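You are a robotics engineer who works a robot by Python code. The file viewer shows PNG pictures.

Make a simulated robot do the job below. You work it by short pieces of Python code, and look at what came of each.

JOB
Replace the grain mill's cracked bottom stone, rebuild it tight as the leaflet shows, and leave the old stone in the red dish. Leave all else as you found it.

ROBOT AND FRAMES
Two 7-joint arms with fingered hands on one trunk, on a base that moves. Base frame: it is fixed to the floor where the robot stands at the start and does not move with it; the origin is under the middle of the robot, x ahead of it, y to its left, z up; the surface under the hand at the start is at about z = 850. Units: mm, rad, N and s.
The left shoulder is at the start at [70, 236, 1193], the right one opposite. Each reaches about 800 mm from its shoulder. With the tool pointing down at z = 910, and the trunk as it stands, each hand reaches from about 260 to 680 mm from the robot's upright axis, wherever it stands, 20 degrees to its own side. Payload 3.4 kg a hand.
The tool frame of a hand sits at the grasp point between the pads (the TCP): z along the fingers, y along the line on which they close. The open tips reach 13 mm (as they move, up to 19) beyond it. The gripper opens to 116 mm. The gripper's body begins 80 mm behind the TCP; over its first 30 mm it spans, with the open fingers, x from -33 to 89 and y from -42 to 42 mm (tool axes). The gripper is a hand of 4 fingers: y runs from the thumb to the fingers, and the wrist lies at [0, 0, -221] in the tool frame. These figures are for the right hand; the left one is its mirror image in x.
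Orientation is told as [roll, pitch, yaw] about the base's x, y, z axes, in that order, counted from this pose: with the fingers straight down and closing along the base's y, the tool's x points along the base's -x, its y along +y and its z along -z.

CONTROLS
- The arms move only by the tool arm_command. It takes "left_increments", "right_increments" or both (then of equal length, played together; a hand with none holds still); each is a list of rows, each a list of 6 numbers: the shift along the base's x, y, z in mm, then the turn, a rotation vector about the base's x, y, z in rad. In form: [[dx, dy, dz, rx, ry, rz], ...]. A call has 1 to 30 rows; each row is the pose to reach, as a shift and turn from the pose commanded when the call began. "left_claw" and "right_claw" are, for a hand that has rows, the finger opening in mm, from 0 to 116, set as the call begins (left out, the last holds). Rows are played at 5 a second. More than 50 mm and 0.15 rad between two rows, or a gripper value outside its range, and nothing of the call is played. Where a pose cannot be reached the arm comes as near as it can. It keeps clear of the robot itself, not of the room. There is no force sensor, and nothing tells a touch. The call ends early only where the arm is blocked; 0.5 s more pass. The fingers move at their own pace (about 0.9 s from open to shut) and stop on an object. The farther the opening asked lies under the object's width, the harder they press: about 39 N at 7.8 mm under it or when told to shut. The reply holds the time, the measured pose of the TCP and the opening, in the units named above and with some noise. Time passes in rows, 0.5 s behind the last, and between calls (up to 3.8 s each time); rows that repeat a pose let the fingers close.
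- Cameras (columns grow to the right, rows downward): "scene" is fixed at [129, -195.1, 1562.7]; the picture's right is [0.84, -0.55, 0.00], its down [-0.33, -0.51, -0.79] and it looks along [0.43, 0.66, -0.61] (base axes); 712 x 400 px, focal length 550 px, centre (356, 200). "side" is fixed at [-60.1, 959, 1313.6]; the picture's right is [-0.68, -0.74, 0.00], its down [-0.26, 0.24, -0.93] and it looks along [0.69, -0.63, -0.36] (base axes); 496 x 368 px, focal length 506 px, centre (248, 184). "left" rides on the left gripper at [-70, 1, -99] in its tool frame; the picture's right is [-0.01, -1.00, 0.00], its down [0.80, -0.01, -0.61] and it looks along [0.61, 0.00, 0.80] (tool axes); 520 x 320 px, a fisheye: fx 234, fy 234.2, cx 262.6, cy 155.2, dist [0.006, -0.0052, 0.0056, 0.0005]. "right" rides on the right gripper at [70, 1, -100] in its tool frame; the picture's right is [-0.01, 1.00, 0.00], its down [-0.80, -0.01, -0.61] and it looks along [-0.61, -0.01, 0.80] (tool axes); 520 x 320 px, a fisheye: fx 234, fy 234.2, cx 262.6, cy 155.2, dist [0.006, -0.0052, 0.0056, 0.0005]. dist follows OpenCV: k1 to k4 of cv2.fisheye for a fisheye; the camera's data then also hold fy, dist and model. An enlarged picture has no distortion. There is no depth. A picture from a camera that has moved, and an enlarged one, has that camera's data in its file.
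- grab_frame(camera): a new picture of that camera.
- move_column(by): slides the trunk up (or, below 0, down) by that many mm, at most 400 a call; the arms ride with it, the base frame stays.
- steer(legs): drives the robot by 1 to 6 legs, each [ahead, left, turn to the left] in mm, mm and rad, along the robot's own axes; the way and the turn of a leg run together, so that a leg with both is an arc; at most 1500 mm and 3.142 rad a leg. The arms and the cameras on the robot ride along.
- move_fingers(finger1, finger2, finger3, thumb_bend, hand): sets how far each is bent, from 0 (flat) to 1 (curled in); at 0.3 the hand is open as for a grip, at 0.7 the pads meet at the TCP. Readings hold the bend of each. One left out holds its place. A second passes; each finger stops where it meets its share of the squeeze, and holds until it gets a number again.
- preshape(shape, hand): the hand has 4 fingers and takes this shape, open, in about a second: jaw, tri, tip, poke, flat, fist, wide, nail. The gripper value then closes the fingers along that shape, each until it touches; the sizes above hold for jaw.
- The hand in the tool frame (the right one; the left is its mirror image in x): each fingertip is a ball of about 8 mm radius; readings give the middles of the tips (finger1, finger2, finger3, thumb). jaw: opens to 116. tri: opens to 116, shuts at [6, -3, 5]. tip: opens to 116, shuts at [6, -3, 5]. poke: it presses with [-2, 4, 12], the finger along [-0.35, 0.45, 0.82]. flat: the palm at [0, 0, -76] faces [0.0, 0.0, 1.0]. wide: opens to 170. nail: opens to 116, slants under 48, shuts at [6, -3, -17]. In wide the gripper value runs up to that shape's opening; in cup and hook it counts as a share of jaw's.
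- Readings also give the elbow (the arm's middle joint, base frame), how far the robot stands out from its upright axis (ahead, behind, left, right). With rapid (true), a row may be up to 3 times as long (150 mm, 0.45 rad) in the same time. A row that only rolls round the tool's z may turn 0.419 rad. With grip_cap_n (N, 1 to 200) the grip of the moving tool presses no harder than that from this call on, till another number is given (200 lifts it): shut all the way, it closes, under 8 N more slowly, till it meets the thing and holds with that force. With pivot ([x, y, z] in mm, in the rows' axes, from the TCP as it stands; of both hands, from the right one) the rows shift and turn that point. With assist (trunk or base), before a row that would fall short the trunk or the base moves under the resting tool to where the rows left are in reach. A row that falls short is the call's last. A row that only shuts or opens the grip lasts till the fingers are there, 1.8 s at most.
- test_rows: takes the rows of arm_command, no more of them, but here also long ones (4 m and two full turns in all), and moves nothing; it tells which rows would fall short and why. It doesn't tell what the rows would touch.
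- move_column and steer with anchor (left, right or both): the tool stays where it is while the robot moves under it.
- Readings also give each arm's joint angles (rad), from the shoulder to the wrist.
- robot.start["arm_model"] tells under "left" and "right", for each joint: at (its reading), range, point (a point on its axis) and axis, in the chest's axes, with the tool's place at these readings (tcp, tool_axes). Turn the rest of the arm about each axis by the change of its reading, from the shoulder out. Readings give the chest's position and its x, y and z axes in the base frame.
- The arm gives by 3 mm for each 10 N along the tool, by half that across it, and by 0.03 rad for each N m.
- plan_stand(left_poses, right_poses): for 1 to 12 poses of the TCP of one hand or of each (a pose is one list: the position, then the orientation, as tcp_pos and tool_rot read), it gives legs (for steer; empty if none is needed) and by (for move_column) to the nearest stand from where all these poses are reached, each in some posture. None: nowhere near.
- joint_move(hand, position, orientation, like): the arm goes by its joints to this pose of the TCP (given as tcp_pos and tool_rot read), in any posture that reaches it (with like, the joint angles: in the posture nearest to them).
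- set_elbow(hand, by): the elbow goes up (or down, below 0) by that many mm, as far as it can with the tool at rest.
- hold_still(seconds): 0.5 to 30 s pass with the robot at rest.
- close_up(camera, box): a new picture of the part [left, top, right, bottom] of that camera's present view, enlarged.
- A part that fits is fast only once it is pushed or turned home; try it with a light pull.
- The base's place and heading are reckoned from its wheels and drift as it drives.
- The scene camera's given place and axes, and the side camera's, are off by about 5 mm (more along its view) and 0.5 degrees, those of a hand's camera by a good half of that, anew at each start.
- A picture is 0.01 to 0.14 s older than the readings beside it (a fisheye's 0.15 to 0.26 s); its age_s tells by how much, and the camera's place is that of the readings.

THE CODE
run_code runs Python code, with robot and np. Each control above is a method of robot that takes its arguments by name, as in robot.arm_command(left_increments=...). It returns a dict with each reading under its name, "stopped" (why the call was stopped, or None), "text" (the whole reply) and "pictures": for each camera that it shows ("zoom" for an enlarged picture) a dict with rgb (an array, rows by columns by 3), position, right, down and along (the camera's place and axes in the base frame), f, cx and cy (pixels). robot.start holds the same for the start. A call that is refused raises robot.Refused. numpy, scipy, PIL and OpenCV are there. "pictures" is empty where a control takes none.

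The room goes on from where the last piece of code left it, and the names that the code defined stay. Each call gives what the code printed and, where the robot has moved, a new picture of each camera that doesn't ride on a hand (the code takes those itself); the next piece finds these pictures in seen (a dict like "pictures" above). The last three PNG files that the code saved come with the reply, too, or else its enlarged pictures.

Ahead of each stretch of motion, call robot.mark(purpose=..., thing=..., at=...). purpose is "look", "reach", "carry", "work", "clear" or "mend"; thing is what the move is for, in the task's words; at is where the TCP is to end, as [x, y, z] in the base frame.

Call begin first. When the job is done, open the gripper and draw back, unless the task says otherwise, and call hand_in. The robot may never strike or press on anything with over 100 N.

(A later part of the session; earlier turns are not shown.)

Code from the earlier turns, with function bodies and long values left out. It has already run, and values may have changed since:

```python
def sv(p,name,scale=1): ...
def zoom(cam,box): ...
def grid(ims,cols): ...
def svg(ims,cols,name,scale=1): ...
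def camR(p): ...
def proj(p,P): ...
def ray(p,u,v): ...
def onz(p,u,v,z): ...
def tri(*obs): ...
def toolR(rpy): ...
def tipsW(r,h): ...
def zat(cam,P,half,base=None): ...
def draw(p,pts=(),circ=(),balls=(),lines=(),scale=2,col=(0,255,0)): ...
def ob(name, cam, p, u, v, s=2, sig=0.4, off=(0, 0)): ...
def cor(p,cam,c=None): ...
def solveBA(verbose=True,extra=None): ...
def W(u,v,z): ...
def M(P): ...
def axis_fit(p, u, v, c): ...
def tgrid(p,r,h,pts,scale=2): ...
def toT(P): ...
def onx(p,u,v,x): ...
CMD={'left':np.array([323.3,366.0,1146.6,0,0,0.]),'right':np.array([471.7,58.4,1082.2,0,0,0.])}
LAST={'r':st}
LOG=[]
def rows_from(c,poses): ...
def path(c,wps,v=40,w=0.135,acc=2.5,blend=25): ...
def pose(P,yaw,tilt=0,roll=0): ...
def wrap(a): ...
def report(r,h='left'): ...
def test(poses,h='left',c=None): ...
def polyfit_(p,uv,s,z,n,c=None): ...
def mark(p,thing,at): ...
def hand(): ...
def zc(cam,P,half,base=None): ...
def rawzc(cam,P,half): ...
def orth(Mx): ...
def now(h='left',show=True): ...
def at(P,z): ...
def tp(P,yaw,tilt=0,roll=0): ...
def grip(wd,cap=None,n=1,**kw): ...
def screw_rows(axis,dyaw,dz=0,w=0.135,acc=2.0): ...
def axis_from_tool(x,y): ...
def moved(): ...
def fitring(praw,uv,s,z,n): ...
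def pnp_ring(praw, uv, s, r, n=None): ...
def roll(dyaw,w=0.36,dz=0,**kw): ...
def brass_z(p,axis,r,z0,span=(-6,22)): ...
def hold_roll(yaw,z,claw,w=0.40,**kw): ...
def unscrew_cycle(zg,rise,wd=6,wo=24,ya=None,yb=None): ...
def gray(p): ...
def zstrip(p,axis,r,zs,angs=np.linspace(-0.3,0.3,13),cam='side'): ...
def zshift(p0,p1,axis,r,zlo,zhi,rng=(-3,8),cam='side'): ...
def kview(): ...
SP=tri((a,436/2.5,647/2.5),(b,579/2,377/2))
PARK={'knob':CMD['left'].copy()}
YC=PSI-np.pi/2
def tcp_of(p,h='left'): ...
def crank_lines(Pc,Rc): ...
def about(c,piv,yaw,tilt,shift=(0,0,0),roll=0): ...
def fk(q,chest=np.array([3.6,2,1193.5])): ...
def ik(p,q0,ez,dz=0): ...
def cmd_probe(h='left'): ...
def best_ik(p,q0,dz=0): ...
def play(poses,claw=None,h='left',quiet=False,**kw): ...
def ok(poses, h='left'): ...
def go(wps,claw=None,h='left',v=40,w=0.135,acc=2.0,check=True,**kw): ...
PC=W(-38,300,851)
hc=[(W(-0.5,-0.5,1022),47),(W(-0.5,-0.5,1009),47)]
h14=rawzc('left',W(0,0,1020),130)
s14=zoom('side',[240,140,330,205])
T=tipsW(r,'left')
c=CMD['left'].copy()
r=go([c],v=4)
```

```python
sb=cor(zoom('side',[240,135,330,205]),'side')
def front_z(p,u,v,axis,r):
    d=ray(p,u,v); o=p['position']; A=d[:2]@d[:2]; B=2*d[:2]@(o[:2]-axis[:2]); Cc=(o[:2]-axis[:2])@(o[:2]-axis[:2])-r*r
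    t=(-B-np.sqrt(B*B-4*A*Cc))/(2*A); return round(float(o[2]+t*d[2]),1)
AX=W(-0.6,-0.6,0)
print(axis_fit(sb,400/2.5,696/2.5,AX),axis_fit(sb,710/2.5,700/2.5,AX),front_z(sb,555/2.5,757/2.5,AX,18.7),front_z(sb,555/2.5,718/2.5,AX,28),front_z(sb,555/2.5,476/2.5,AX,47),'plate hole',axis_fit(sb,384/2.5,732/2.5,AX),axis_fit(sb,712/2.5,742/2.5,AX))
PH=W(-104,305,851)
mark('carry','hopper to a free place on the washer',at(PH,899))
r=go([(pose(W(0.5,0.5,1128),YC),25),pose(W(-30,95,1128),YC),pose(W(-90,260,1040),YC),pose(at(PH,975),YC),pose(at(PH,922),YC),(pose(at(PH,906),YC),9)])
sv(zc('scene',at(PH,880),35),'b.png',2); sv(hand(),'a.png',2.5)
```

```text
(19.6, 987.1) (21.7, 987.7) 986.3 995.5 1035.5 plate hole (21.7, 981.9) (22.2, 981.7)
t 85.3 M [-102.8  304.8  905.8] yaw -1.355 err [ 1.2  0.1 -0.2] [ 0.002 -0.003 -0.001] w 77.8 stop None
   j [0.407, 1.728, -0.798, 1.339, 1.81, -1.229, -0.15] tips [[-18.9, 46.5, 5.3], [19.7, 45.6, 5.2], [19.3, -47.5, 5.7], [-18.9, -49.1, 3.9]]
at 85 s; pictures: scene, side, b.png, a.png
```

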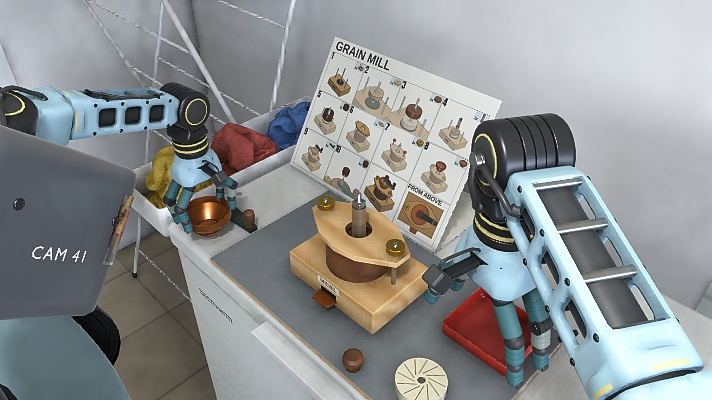

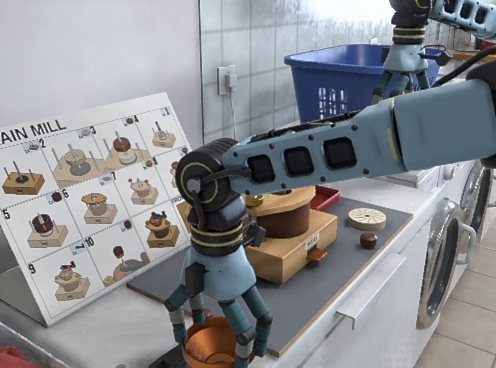

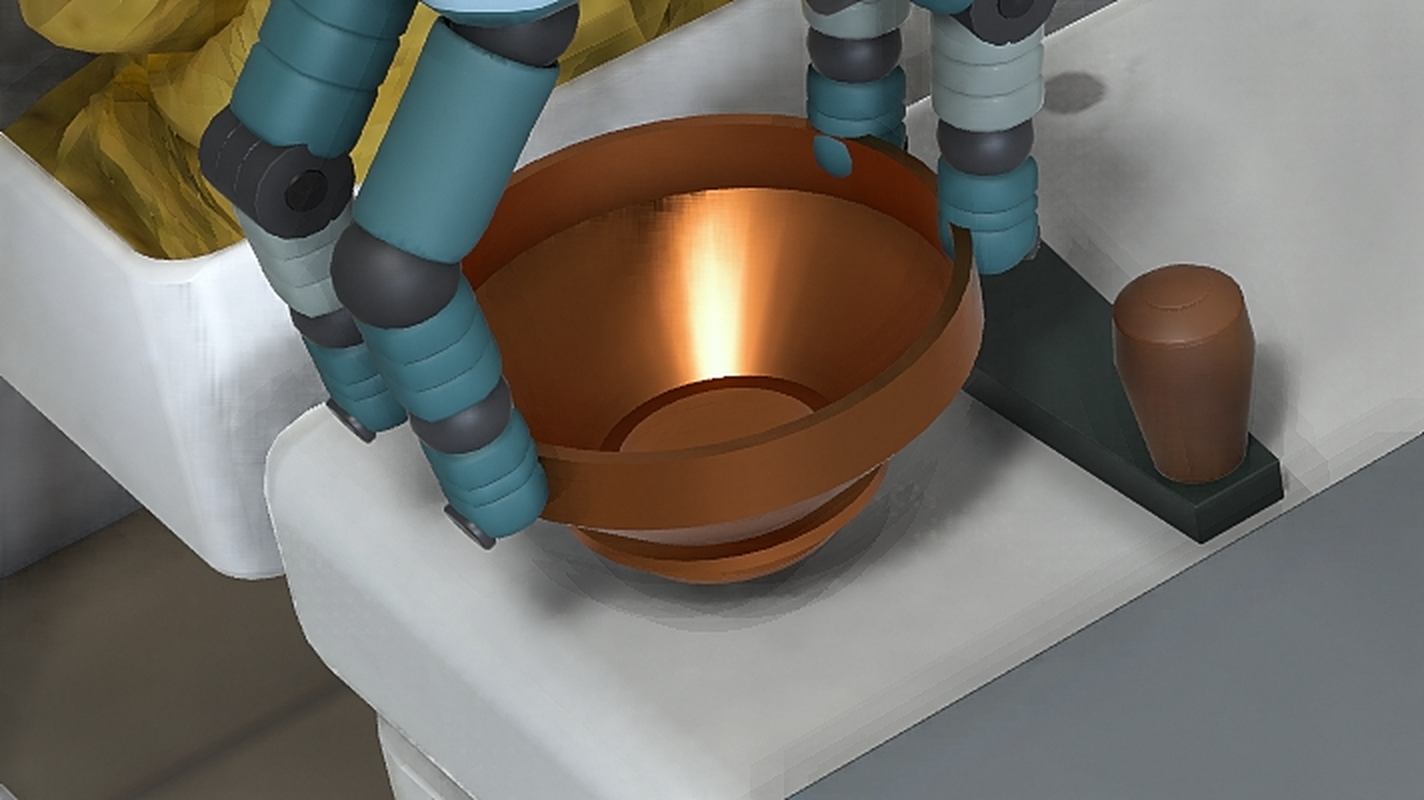

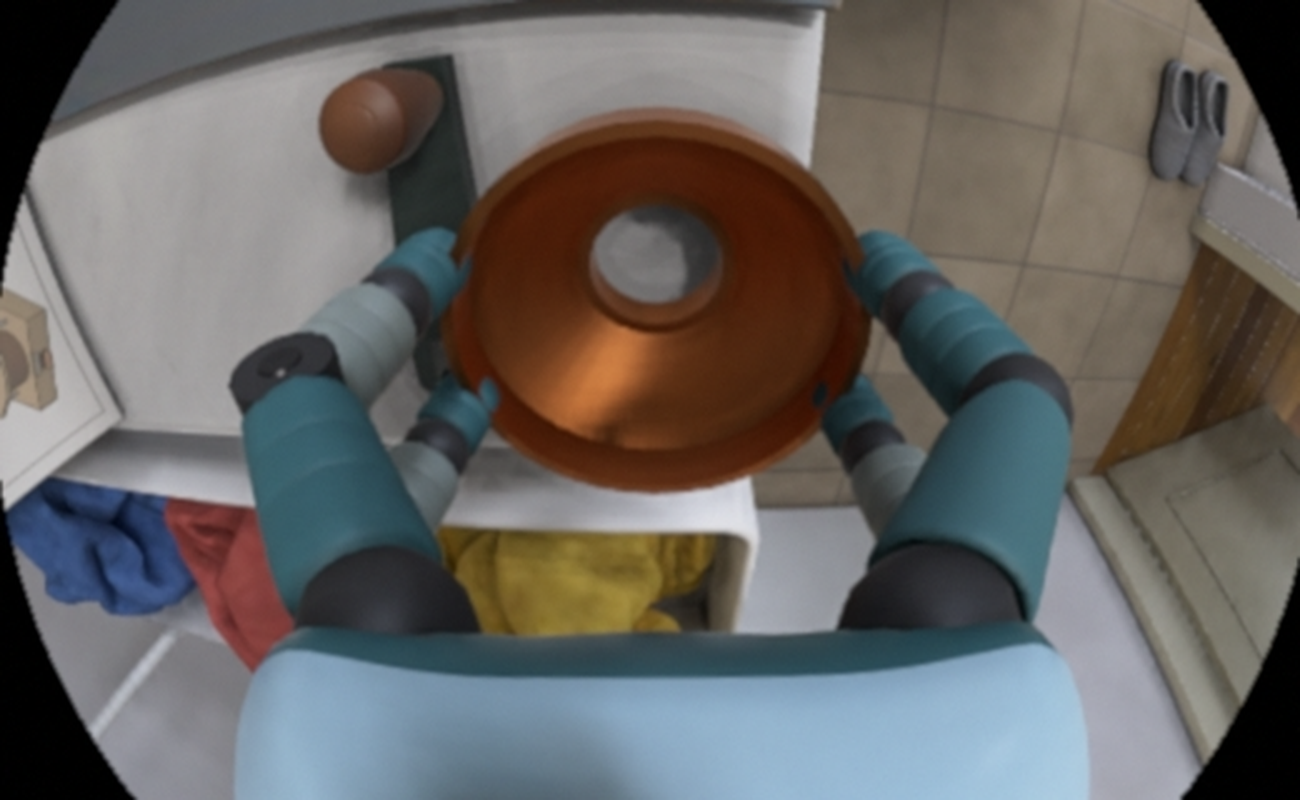

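```python
r=go([pose(at(PH,897.4),YC)],v=4)
PARK['hopper']=CMD['left'].copy()
mark('clear','let go of the hopper',at(PH,950))
c=CMD['left'].copy()
play([c]+path(c,[pose(at(PH,935),YC),pose(W(-95,280,970),YC-0.25)],v=30),claw=104,quiet=True)
NL=W(-0.5,77.5,0); NR=W(-0.5,-78.4,0)
YN0=np.radians(27.3-270)
mark('reach','left brass nut',at(NL,997))
r=go([pose(W(-40,150,1045),-3.3),pose(at(NL,1040),YN0+0.1),pose(at(NL,1018),YN0)],claw=26,w=0.25,v=30,rapid=True)
now()
nc=[(at(NL,997),15),(at(NL,986.7),15)]
h15=rawzc('left',at(NL,995),60); sv({'rgb':draw(cor(h15,'left'),circ=nc,pts=[at(NL,1000.2)],scale=2)},'a.png')
s15=zoom('side',[225,160,295,212]); T=tipsW(r,'left'); sv({'rgb':draw(cor(s15,'side'),circ=nc,balls=[(t,8) for t in T],scale=2.5)},'b.png')
```

```text
t 87.0 M [-105.4  305.2  897.8] yaw -1.355 err [-1.4 -0.1  0.4] [ 0.003 -0.003 -0.001] w 77.7 stop None
   j [0.4, 1.719, -0.81, 1.332, 1.812, -1.206, -0.154] tips [[-18.9, 46.5, 5.3], [19.7, 45.6, 5.2], [19.3, -47.5, 5.7], [-18.9, -49.1, 3.9]]
t 93.0 M [  -0.4   75.9 1018.4] yaw -4.236 err [ 0.5 -1.6  0.4] [-0.     0.002 -0.003] w 26.7 stop None
   j [1.107, 1.122, -0.775, 1.463, 1.323, -1.909, -2.447] tips [[-19.0, 21.3, 4.5], [19.0, 21.2, 4.9], [18.9, -21.8, 3.9], [-18.9, -20.4, 3.7]]
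now M [   0.1   75.6 1020.6] err [ 1.  -1.7  2.6] [-0.003  0.003 -0.002]
at 93 s; pictures: scene, side, a.png, b.png
```

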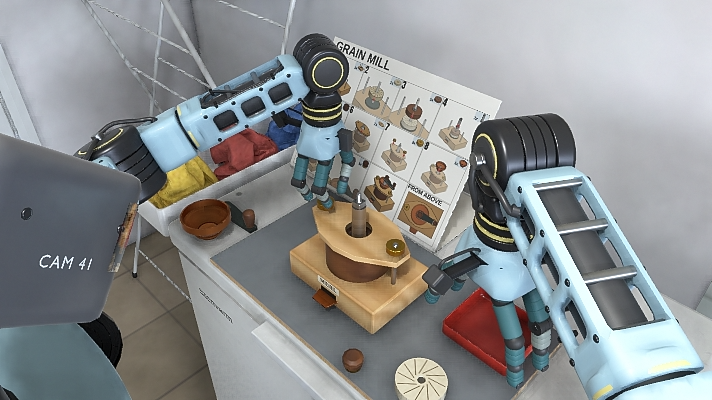

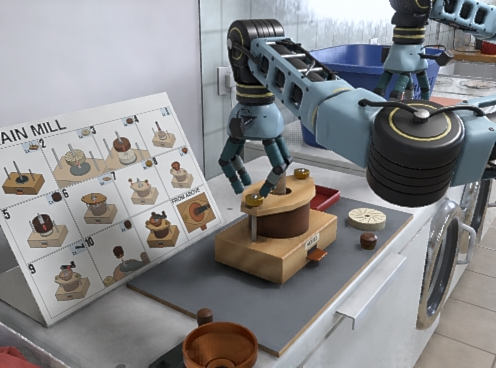

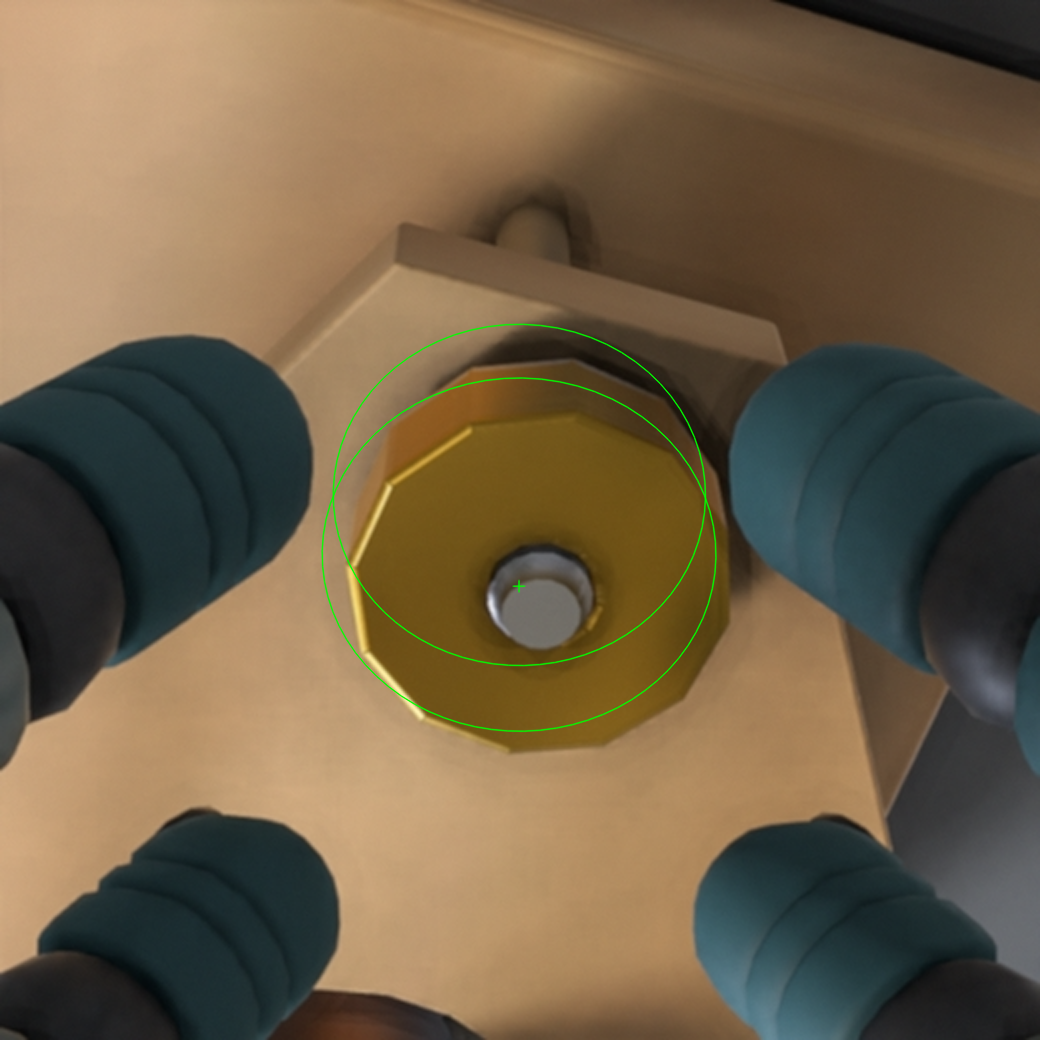

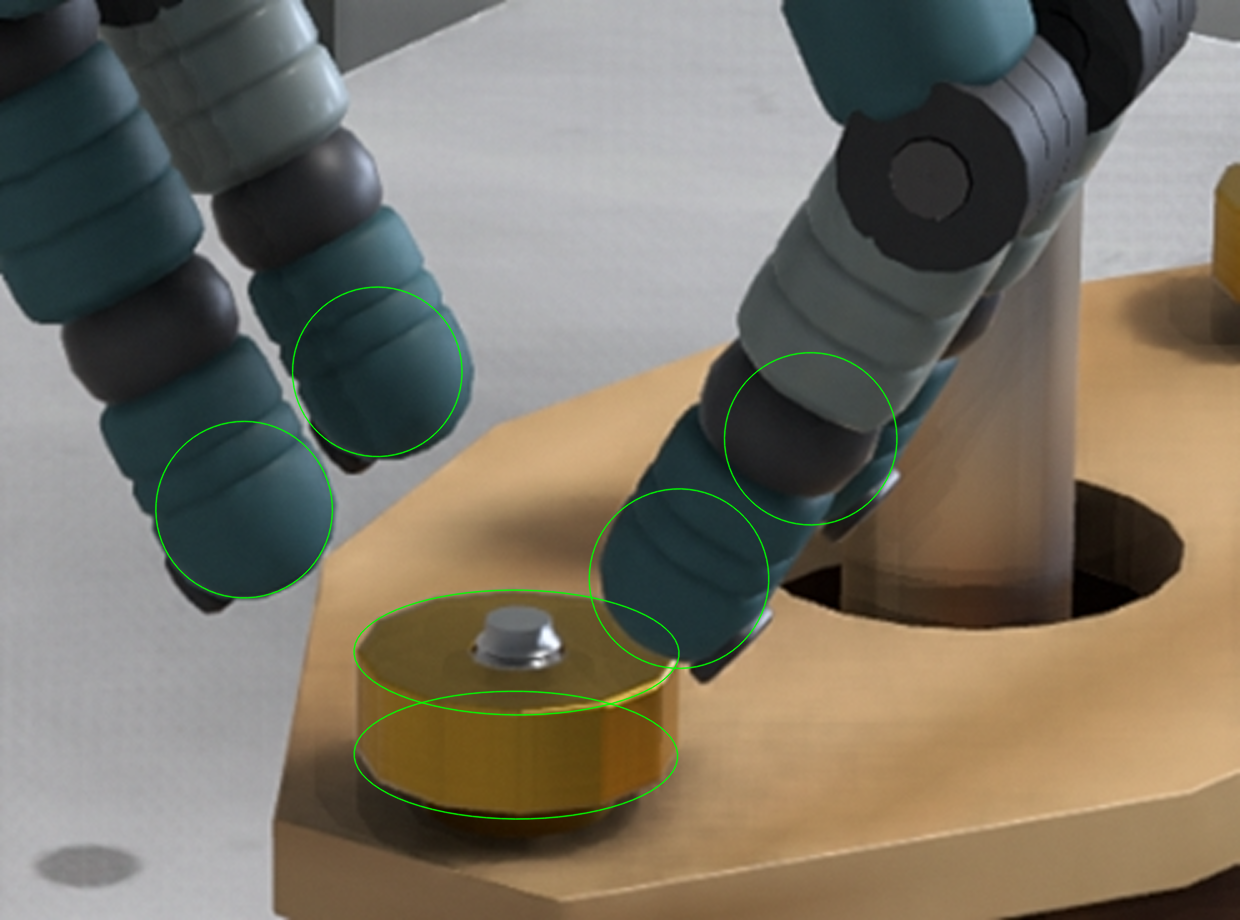

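```python
ct=pnp_ring(h15,[(472,426),(575,415),(668,450),(727,528),(731,619),(686,698),(604,745),(509,752),(422,717),(366,652),(352,567),(389,486)],2,15,12)
print(r['left_elbow'],[l for l in r['text'].split('\n') if 'allow' in l])
print(toolR(CMD['left'][3:])@ct, M(CMD['left'][:3]+toolR(CMD['left'][3:])@ct))
h15b=rawzc('left',at(NL,995),60); print(np.abs(h15b['rgb'].astype(int)-h15['rgb']).mean(),h15b['position'],h15['position'])
```

```text
M [  2.2  74.8 995.5] ang -11.4 tool [ 1.3 -2.  25.1]
[200.6, 474.4, 1143.7] ["left joints allow a turn about the tool's z of: [0.524, -5.411]"]
[  2.361  -0.217 -25.11 ] [  1.76   76.783 992.89 ]
2.4795327909270215 [ 460.1  502.8 1119.3] [ 460.1  502.8 1119.3]
at 93 s; pictures: 235_zoom.png
```

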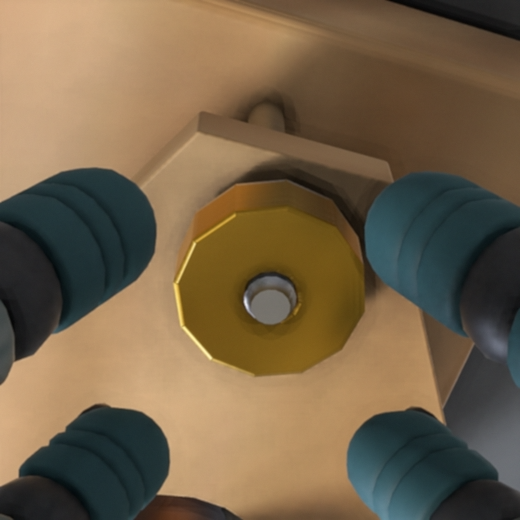

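```python
YN0=np.radians(3.6-240)
NLc=NL+[0.7,1.4,0]
r=go([pose(at(NLc,997.3),YN0)],v=9)
now()
h16=rawzc('left',at(NL,995),60); sv({'rgb':draw(cor(h16,'left'),circ=nc,pts=[at(NL,1000.2)],scale=2)},'a.png')
s16=zoom('side',[225,170,295,222]); T=tipsW(r,'left'); sv({'rgb':draw(cor(s16,'side'),circ=nc,balls=[(t,8) for t in T],scale=2.5)},'b.png')
print([l for l in r['text'].split('\n') if 'allow' in l])
```

```text
t 94.4 M [ -1.5  78.9 998.8] yaw -4.126 err [-2.  -0.3  1.5] [-0.006  0.006 -0.001] w 26.7 stop None
   j [1.051, 1.134, -0.775, 1.468, 1.321, -1.861, -2.342] tips [[-19.0, 21.3, 4.5], [19.0, 21.2, 4.9], [18.9, -21.8, 3.9], [-18.9, -20.4, 3.7]]
now M [ -0.3  78.5 997.6] err [-0.7 -0.4  0.3] [-0.007  0.007 -0.002]
["left joints allow a turn about the tool's z of: [0.524, -5.411]"]
at 94 s; pictures: scene, side, a.png, b.png
```

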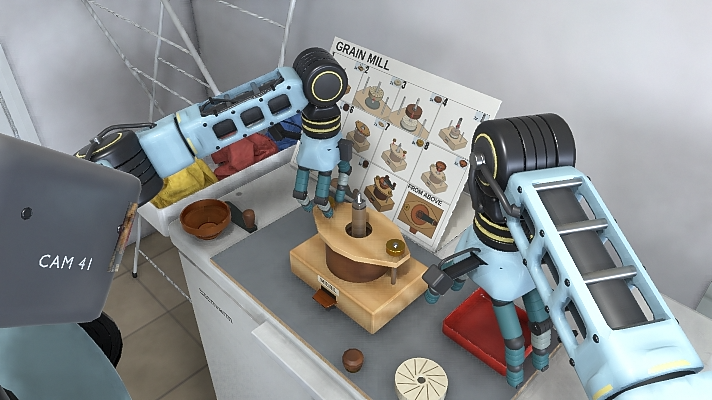

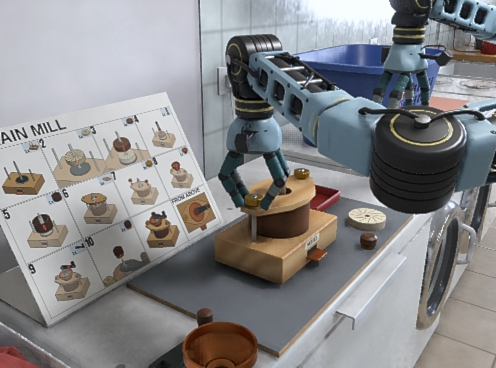

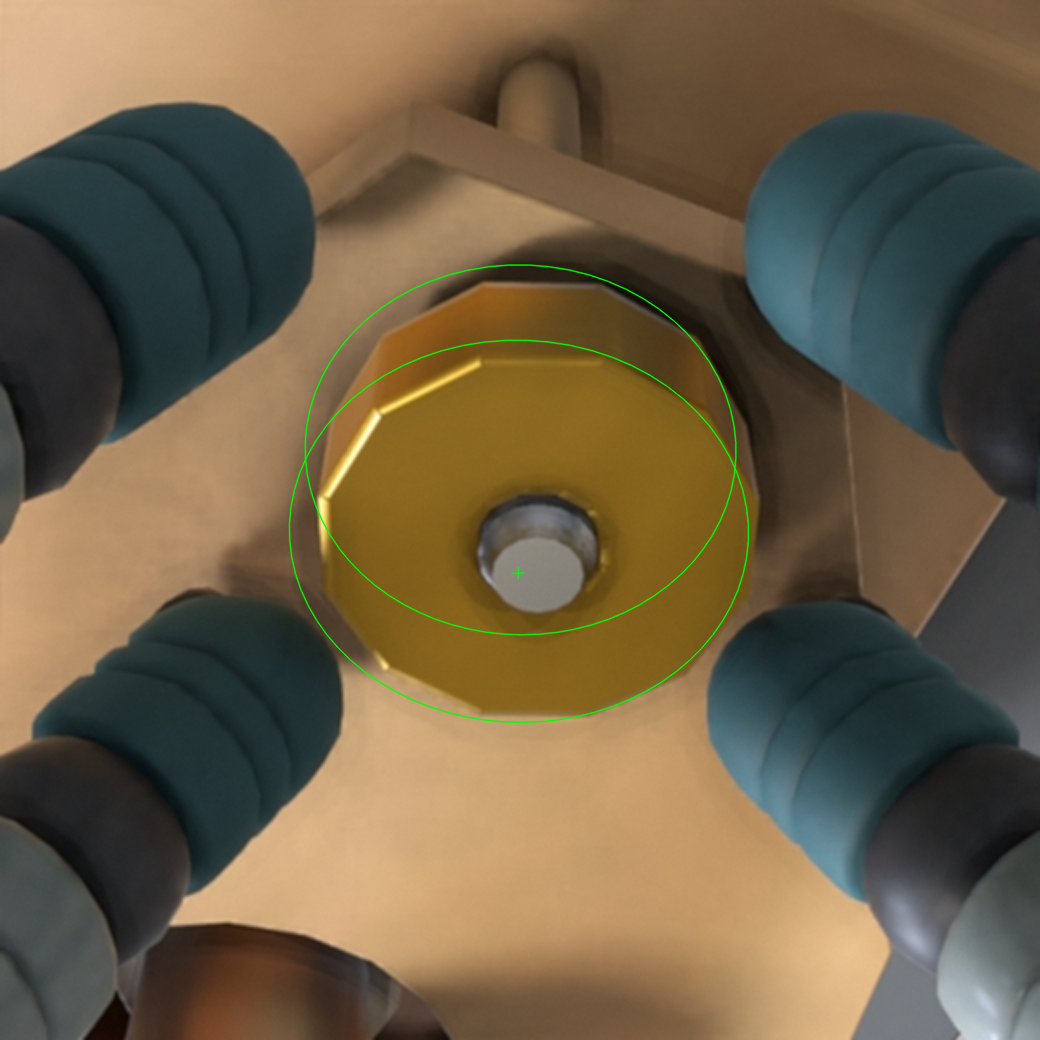

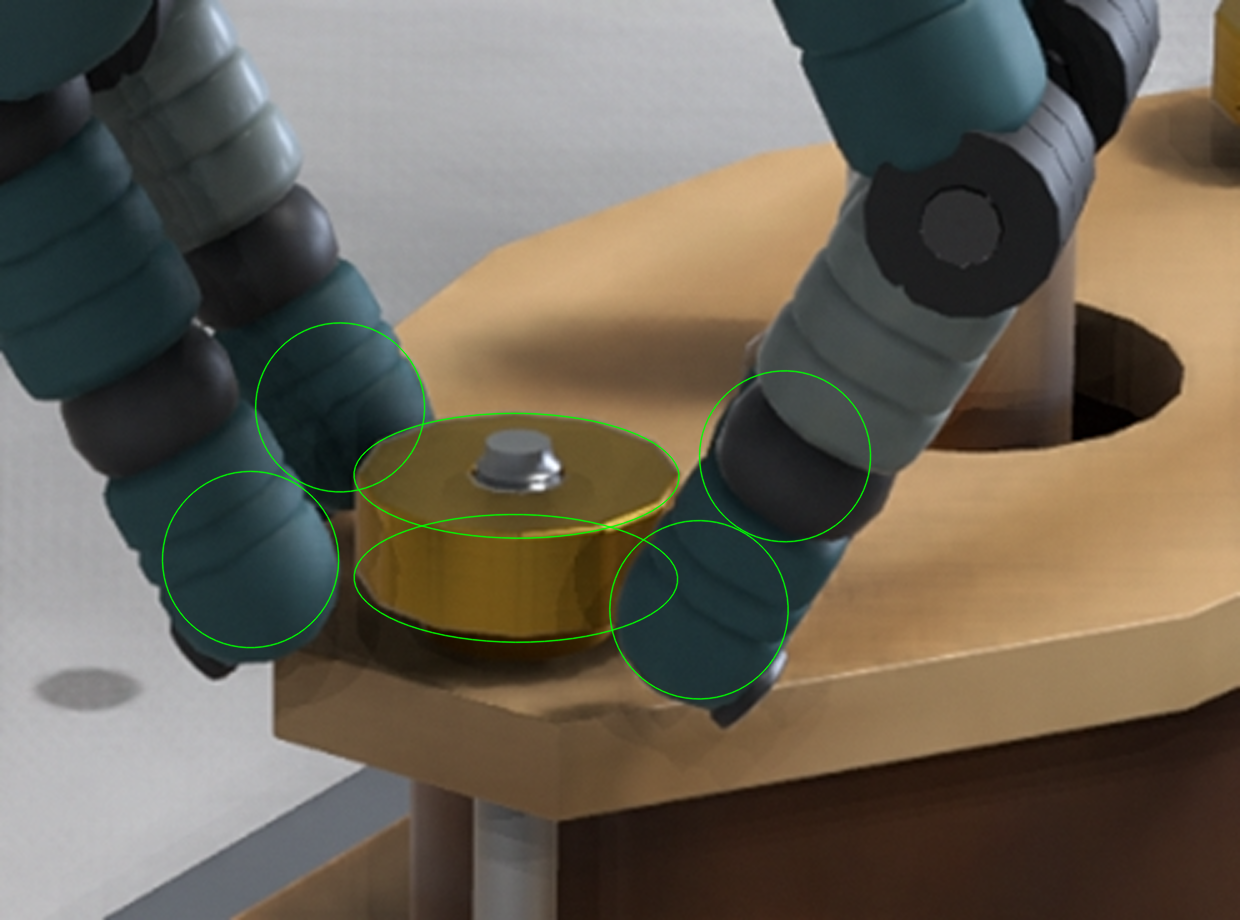

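```python
uv=[(481,362),(602,363),(708,413),(760,503),(748,599),(687,674),(589,715),(482,714),(386,666),(328,589),(321,498),(378,411)]
ct=pnp_ring(h16,uv,2,14.85,12); fitring(h16,uv,2,997,12)
NUT0=zoom('side',[238,182,270,216])
```

```text
M [  1.6  76.  994.3] ang -11.9 tool [ 3.  -0.9  3.3]
M [  1.   77.7 997. ] r 14.48 0.12 ang -11.9 tool [ 1.2 -0.9  0.5]
at 94 s; pictures: 243_zoom.png
```

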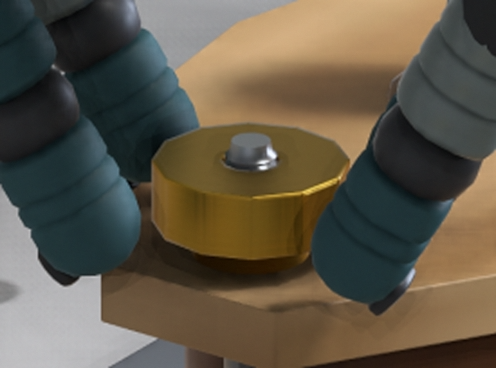

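```python
NLc=axis_from_tool(2.0,-0.8); print(M(NLc))
r=play([pose(at(NLc,997.6),YN0)]*4,claw=3,grip_cap_n=200)
now()
h17=rawzc('left',at(NL,995),60); sv({'rgb':draw(cor(h17,'left'),circ=nc,pts=[at(NL,1000.2)],scale=2)},'a.png')
```

```text
[  1.954  77.144 997.3  ]
t 95.8 M [  0.2  74.7 995.6] yaw -4.126 err [-1.2 -2.8 -2. ] [-0.004  0.007 -0.001] w 7.1 stop None
   j [1.052, 1.126, -0.777, 1.463, 1.318, -1.859, -2.342] tips [[-19.2, 5.9, 2.3], [18.5, 5.7, 2.8], [19.3, -5.7, 2.1], [-18.9, -7.1, 1.9]]
now M [ -0.5  75.4 997.2] err [-2.1 -2.3 -0.4] [-0.006  0.01  -0.001]
at 96 s; pictures: scene, side, a.png
```

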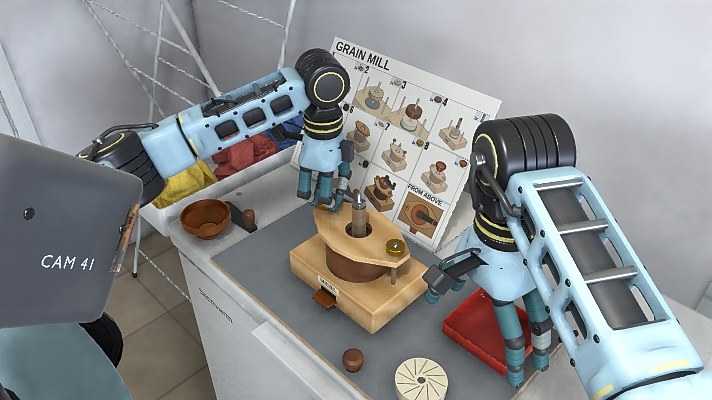

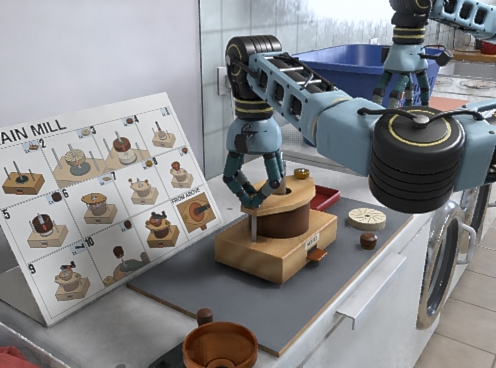

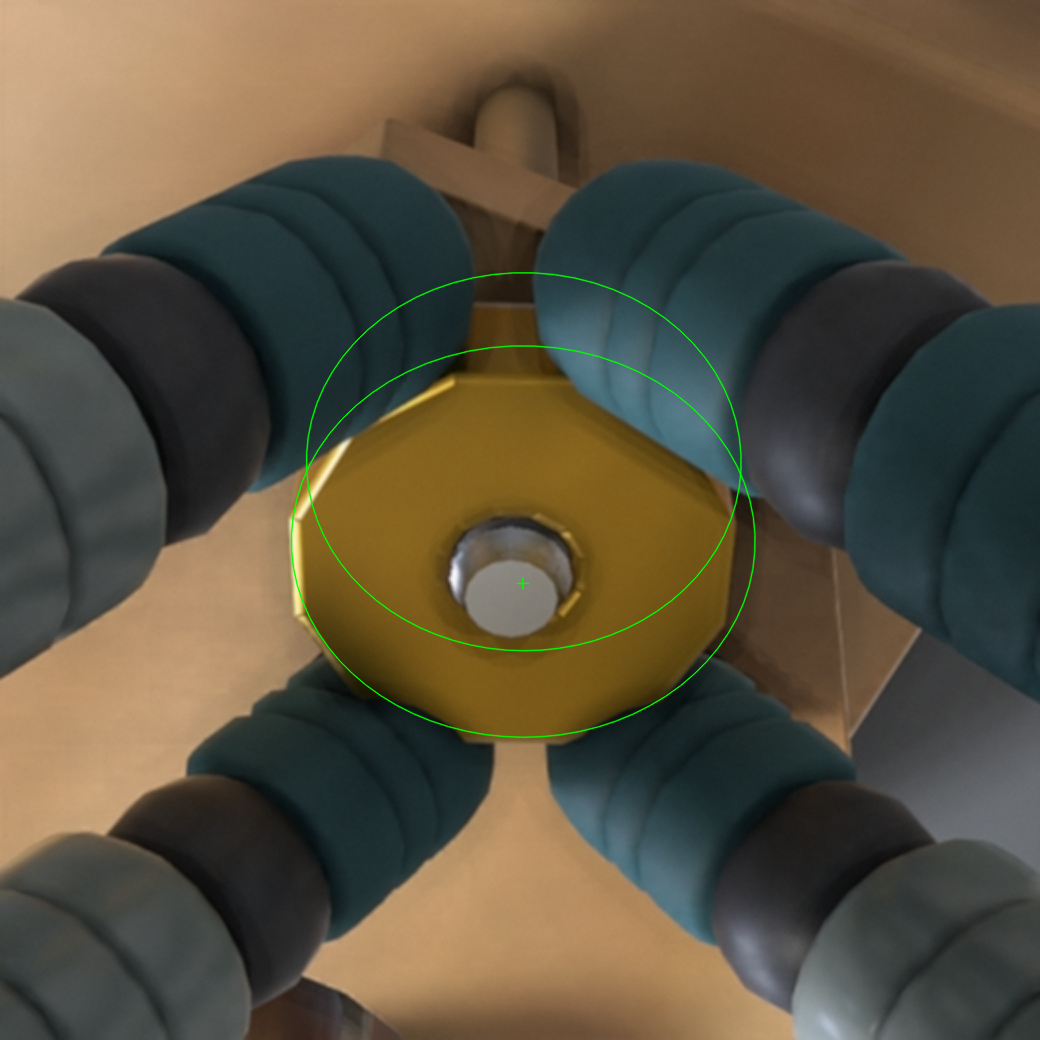

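```python
mark('work','unscrew the left brass nut',CMD['left'])
r=roll(np.radians(45),w=0.15,dz=0.2)
now()
h17=rawzc('left',at(NL,995),60); sv({'rgb':draw(cor(h17,'left'),circ=nc,pts=[at(NL,1000.2)],scale=2)},'a.png')
sv(zoom('side',[230,175,280,216]),'b.png',2); moved()
```

```text
t 98.1 M [  0.9  76.4 997.3] yaw -3.341 err [-0.9 -1.  -0.5] [-0.007  0.002  0.001] w 2.4 stop None
   j [1.033, 1.117, -0.745, 1.457, 1.3, -1.868, -1.564] tips [[-19.2, 7.8, 3.7], [18.7, 7.9, 3.8], [19.7, -5.7, 3.4], [-18.7, -7.6, 3.6]]
now M [  2.5  77.2 998. ] err [0.5 0.2 0.2] [-0.007  0.004  0.001]
base shift px (0.5 mm each) [(0, 0, 0.99), (0, 0, 1.0), (0, 0, 0.99)]
at 98 s; pictures: scene, side, a.png, b.png
```

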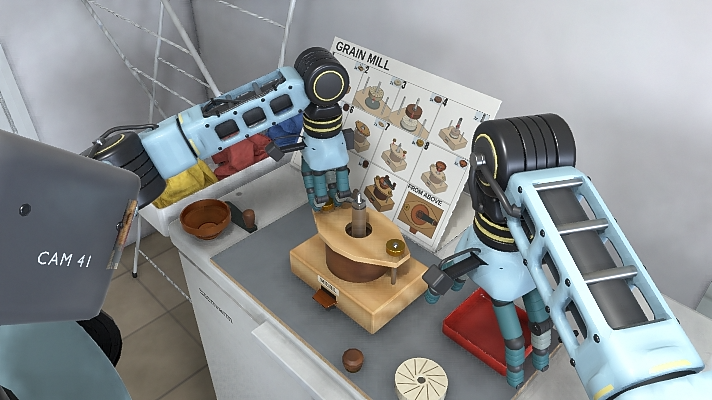

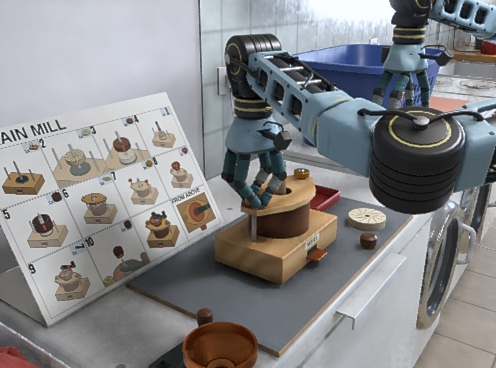

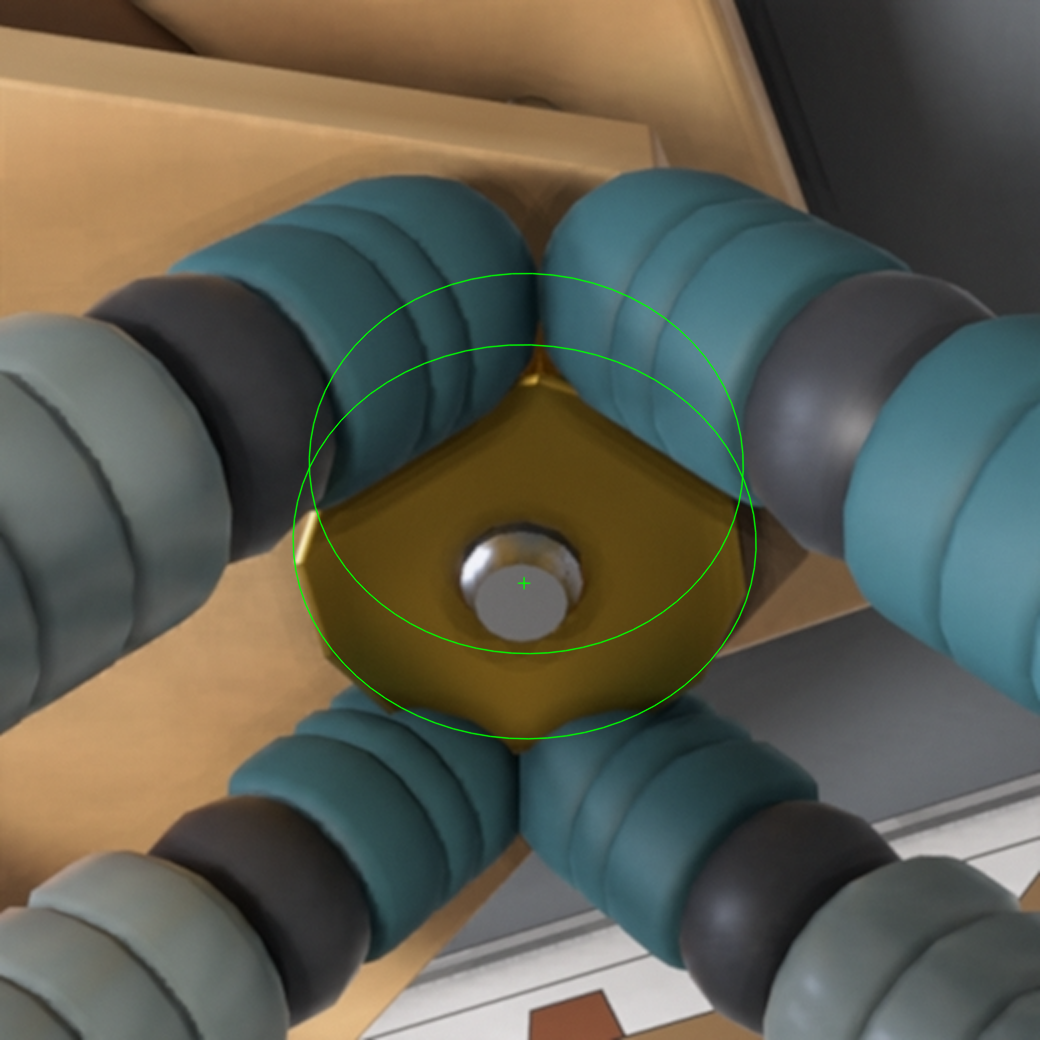

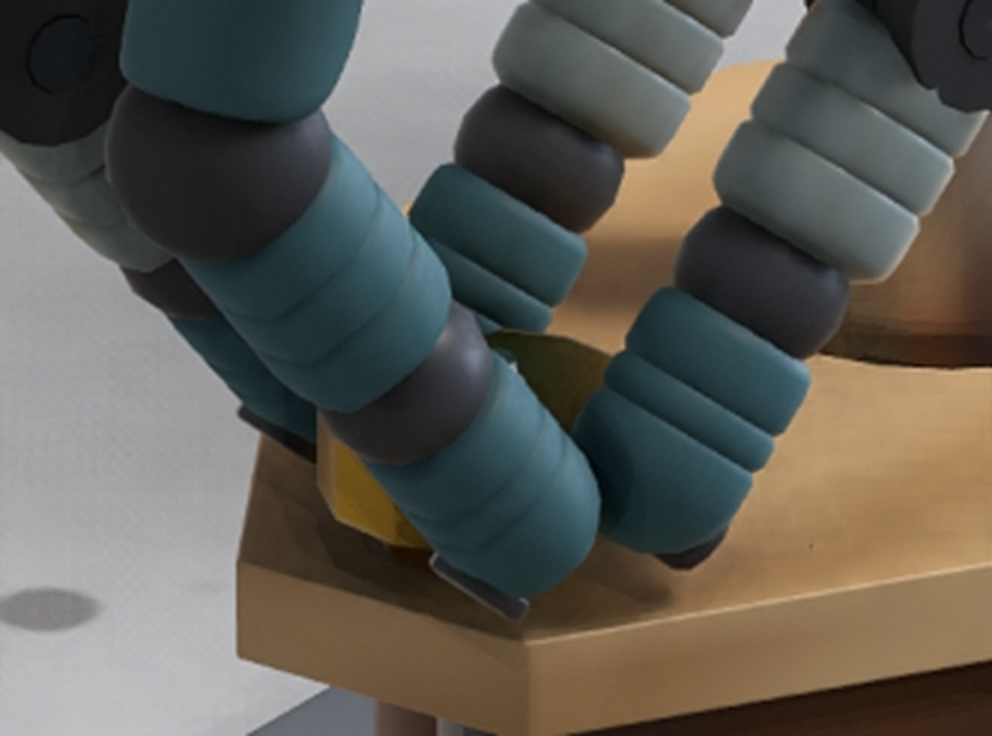

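```python
def pinch_pose(axis,z,yaw,off=19.0):
    # part at tool x=-off (camera-side pair)
    return pose(at(axis,z)-off*np.array([np.cos(yaw),np.sin(yaw),0]),yaw)
NLc=W(1.3,77.3,0)
mark('mend','pinch the left brass nut between thumb and finger',pinch_pose(NLc,996.8,np.radians(-176.4)))
c=CMD['left'].copy()
r=play([c]+path(c,[pinch_pose(NLc,996.8,np.radians(-176.4))],v=8),claw=42)
h18=rawzc('left',at(NL,995),70); sv({'rgb':draw(cor(h18,'left'),circ=nc,pts=[at(NL,1000.2)],scale=2)},'a.png')
now()
s16=zoom('side',[225,170,295,222]); T=tipsW(r,'left'); sv({'rgb':draw(cor(s16,'side'),circ=nc,balls=[(t,8) for t in T],scale=2.5)},'b.png')
```

```text
t 100.6 M [ 18.4  72.8 997.3] yaw -3.079 err [-1.3 -2.   0.5] [-0.002 -0.001  0.003] w 42.1 stop None
   j [1.066, 1.044, -0.744, 1.367, 1.239, -1.874, -1.339] tips [[-19.1, 28.8, 4.6], [19.1, 29.0, 4.6], [18.8, -28.8, 4.9], [-18.4, -28.3, 4.3]]
now M [ 19.7  75.2 996.9] err [-0.6  0.7  0.1] [-0.006 -0.002  0.002]
at 101 s; pictures: scene, side, a.png, b.png
```

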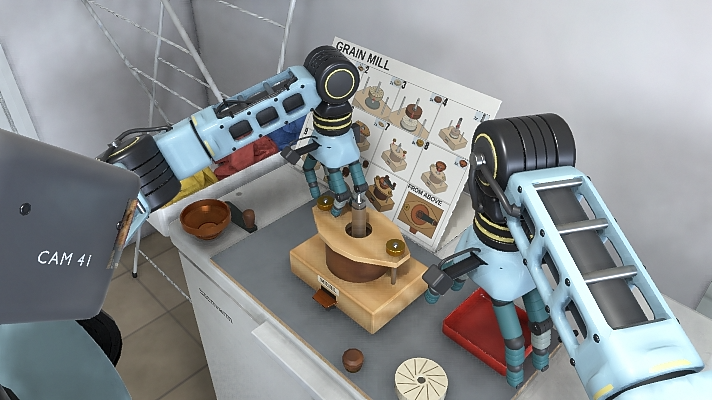

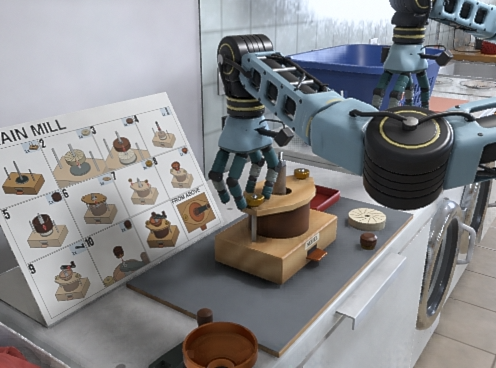

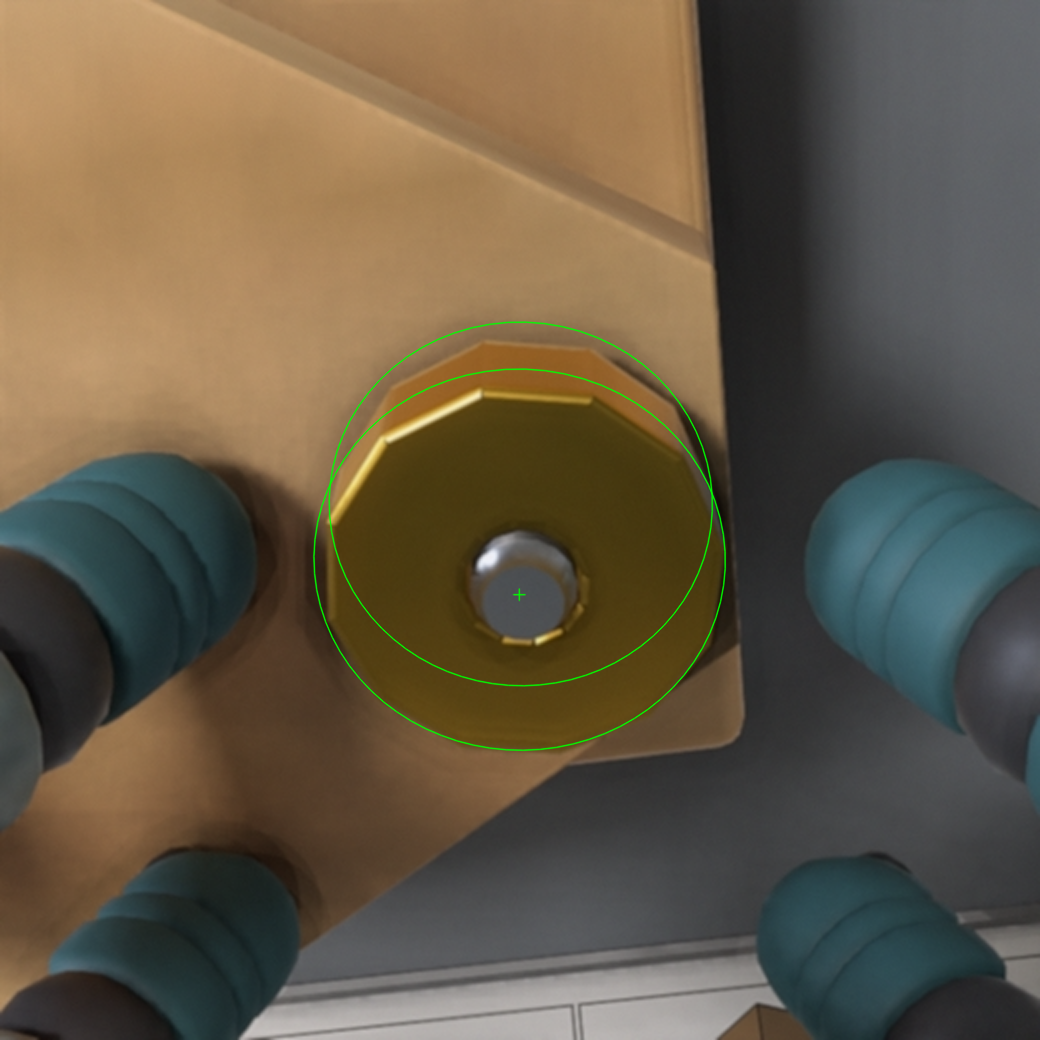

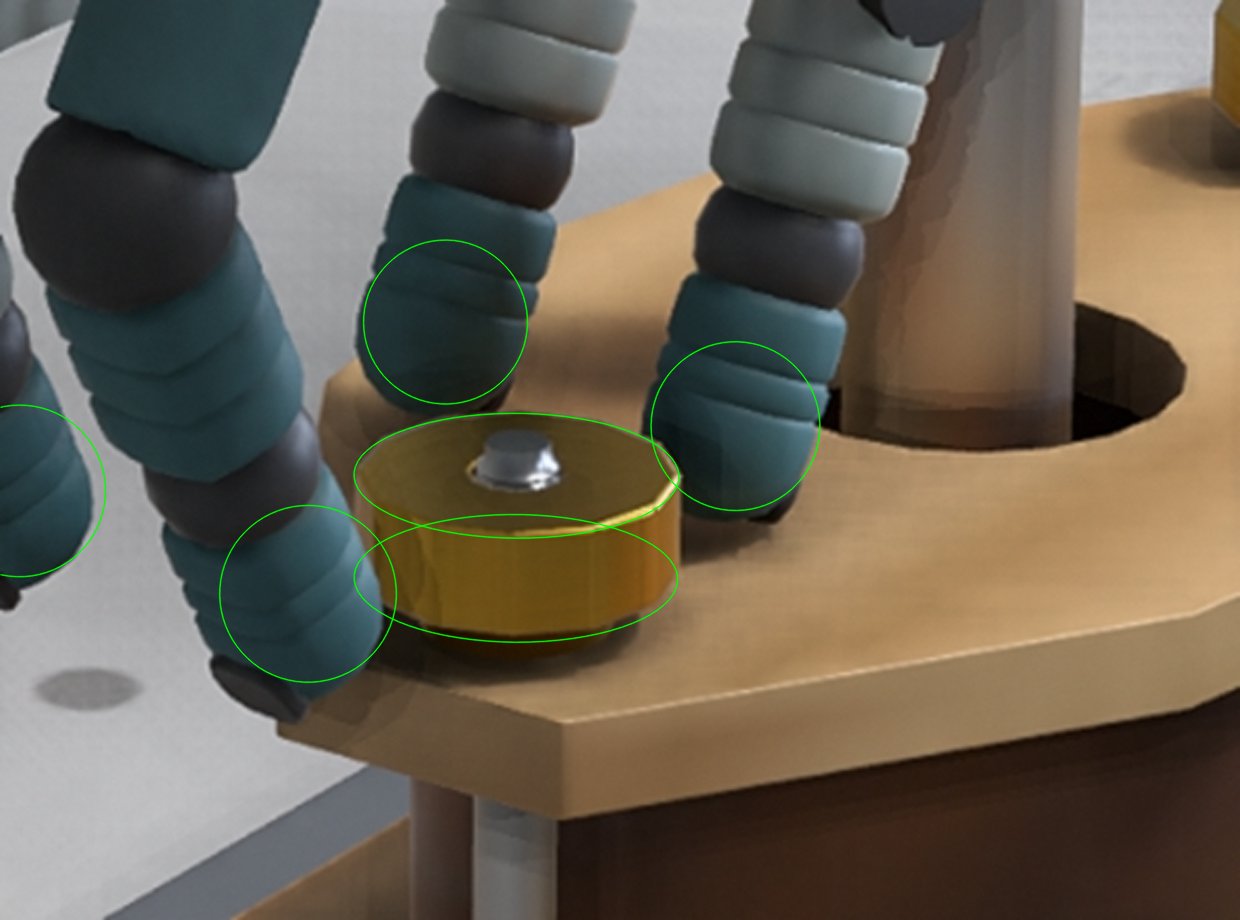

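```python
def arc(axis,y1,z1,w=0.146,acc=1.6,off=19.0):
    c=CMD['left']; y0=c[5]; z0=c[2]
    a0=c[:3]+off*np.array([np.cos(y0),np.sin(y0),0])
    pp=path(np.zeros(6),[np.array([0,0,0,0,0,y1-y0])],w=w,acc=acc); out=[]
    for q in pp:
        s=q[5]/(y1-y0); ax=a0+(np.array(axis)-a0)*min(1,s*1.0)
        out.append(pinch_pose(ax,z0+(z1-z0)*s,y0+q[5],off))
    return out
r=grip(18)
h19=rawzc('left',at(NL,995),70)
mark('work','unscrew the left brass nut',pinch_pose(NLc,997.5,np.radians(27.3)))
p=arc(NLc,np.radians(27.3),997.9)
assert ok(p)
r=play(p); now()
h20=rawzc('left',at(NL,995),70)
svg([h19['rgb'],h20['rgb']],2,'a.png',1.5)
NV=[zoom('side',[238,182,270,216])]; svg([NUT0['rgb'],NV[0]['rgb']],2,'b.png',1.5); moved()
```

```text
t 102.0 M [ 18.3  73.3 995.4] yaw -3.079 err [-1.5 -1.5 -1.4] [-0.008 -0.003  0.004] w 23.2 stop None
   j [1.063, 1.045, -0.742, 1.368, 1.241, -1.873, -1.337] tips [[-18.7, 19.5, 4.2], [18.3, 4.7, -0.6], [19.3, -4.2, -1.3], [-17.8, -17.6, 2.9]]
t 108.2 M [-18.4  72.  998.8] yaw 0.476 err [-1.2 -0.7  0.9] [0.001 0.004 0.004] w 21.1 stop None
   j [0.923, 1.147, -0.641, 1.571, 1.304, -1.887, 2.309] tips [[-18.7, 19.5, 4.2], [19.7, 6.0, -0.3], [19.4, -6.4, 0.8], [-17.7, -18.4, 4.3]]
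now M [-18.1  72.1 995.9] err [-0.9 -0.5 -2. ] [0.003 0.002 0.001]
base shift px (0.5 mm each) [(0, 0, 0.99), (0, 0, 1.0), (0, 1, 0.99)]
at 108 s; pictures: scene, side, a.png, b.png
```

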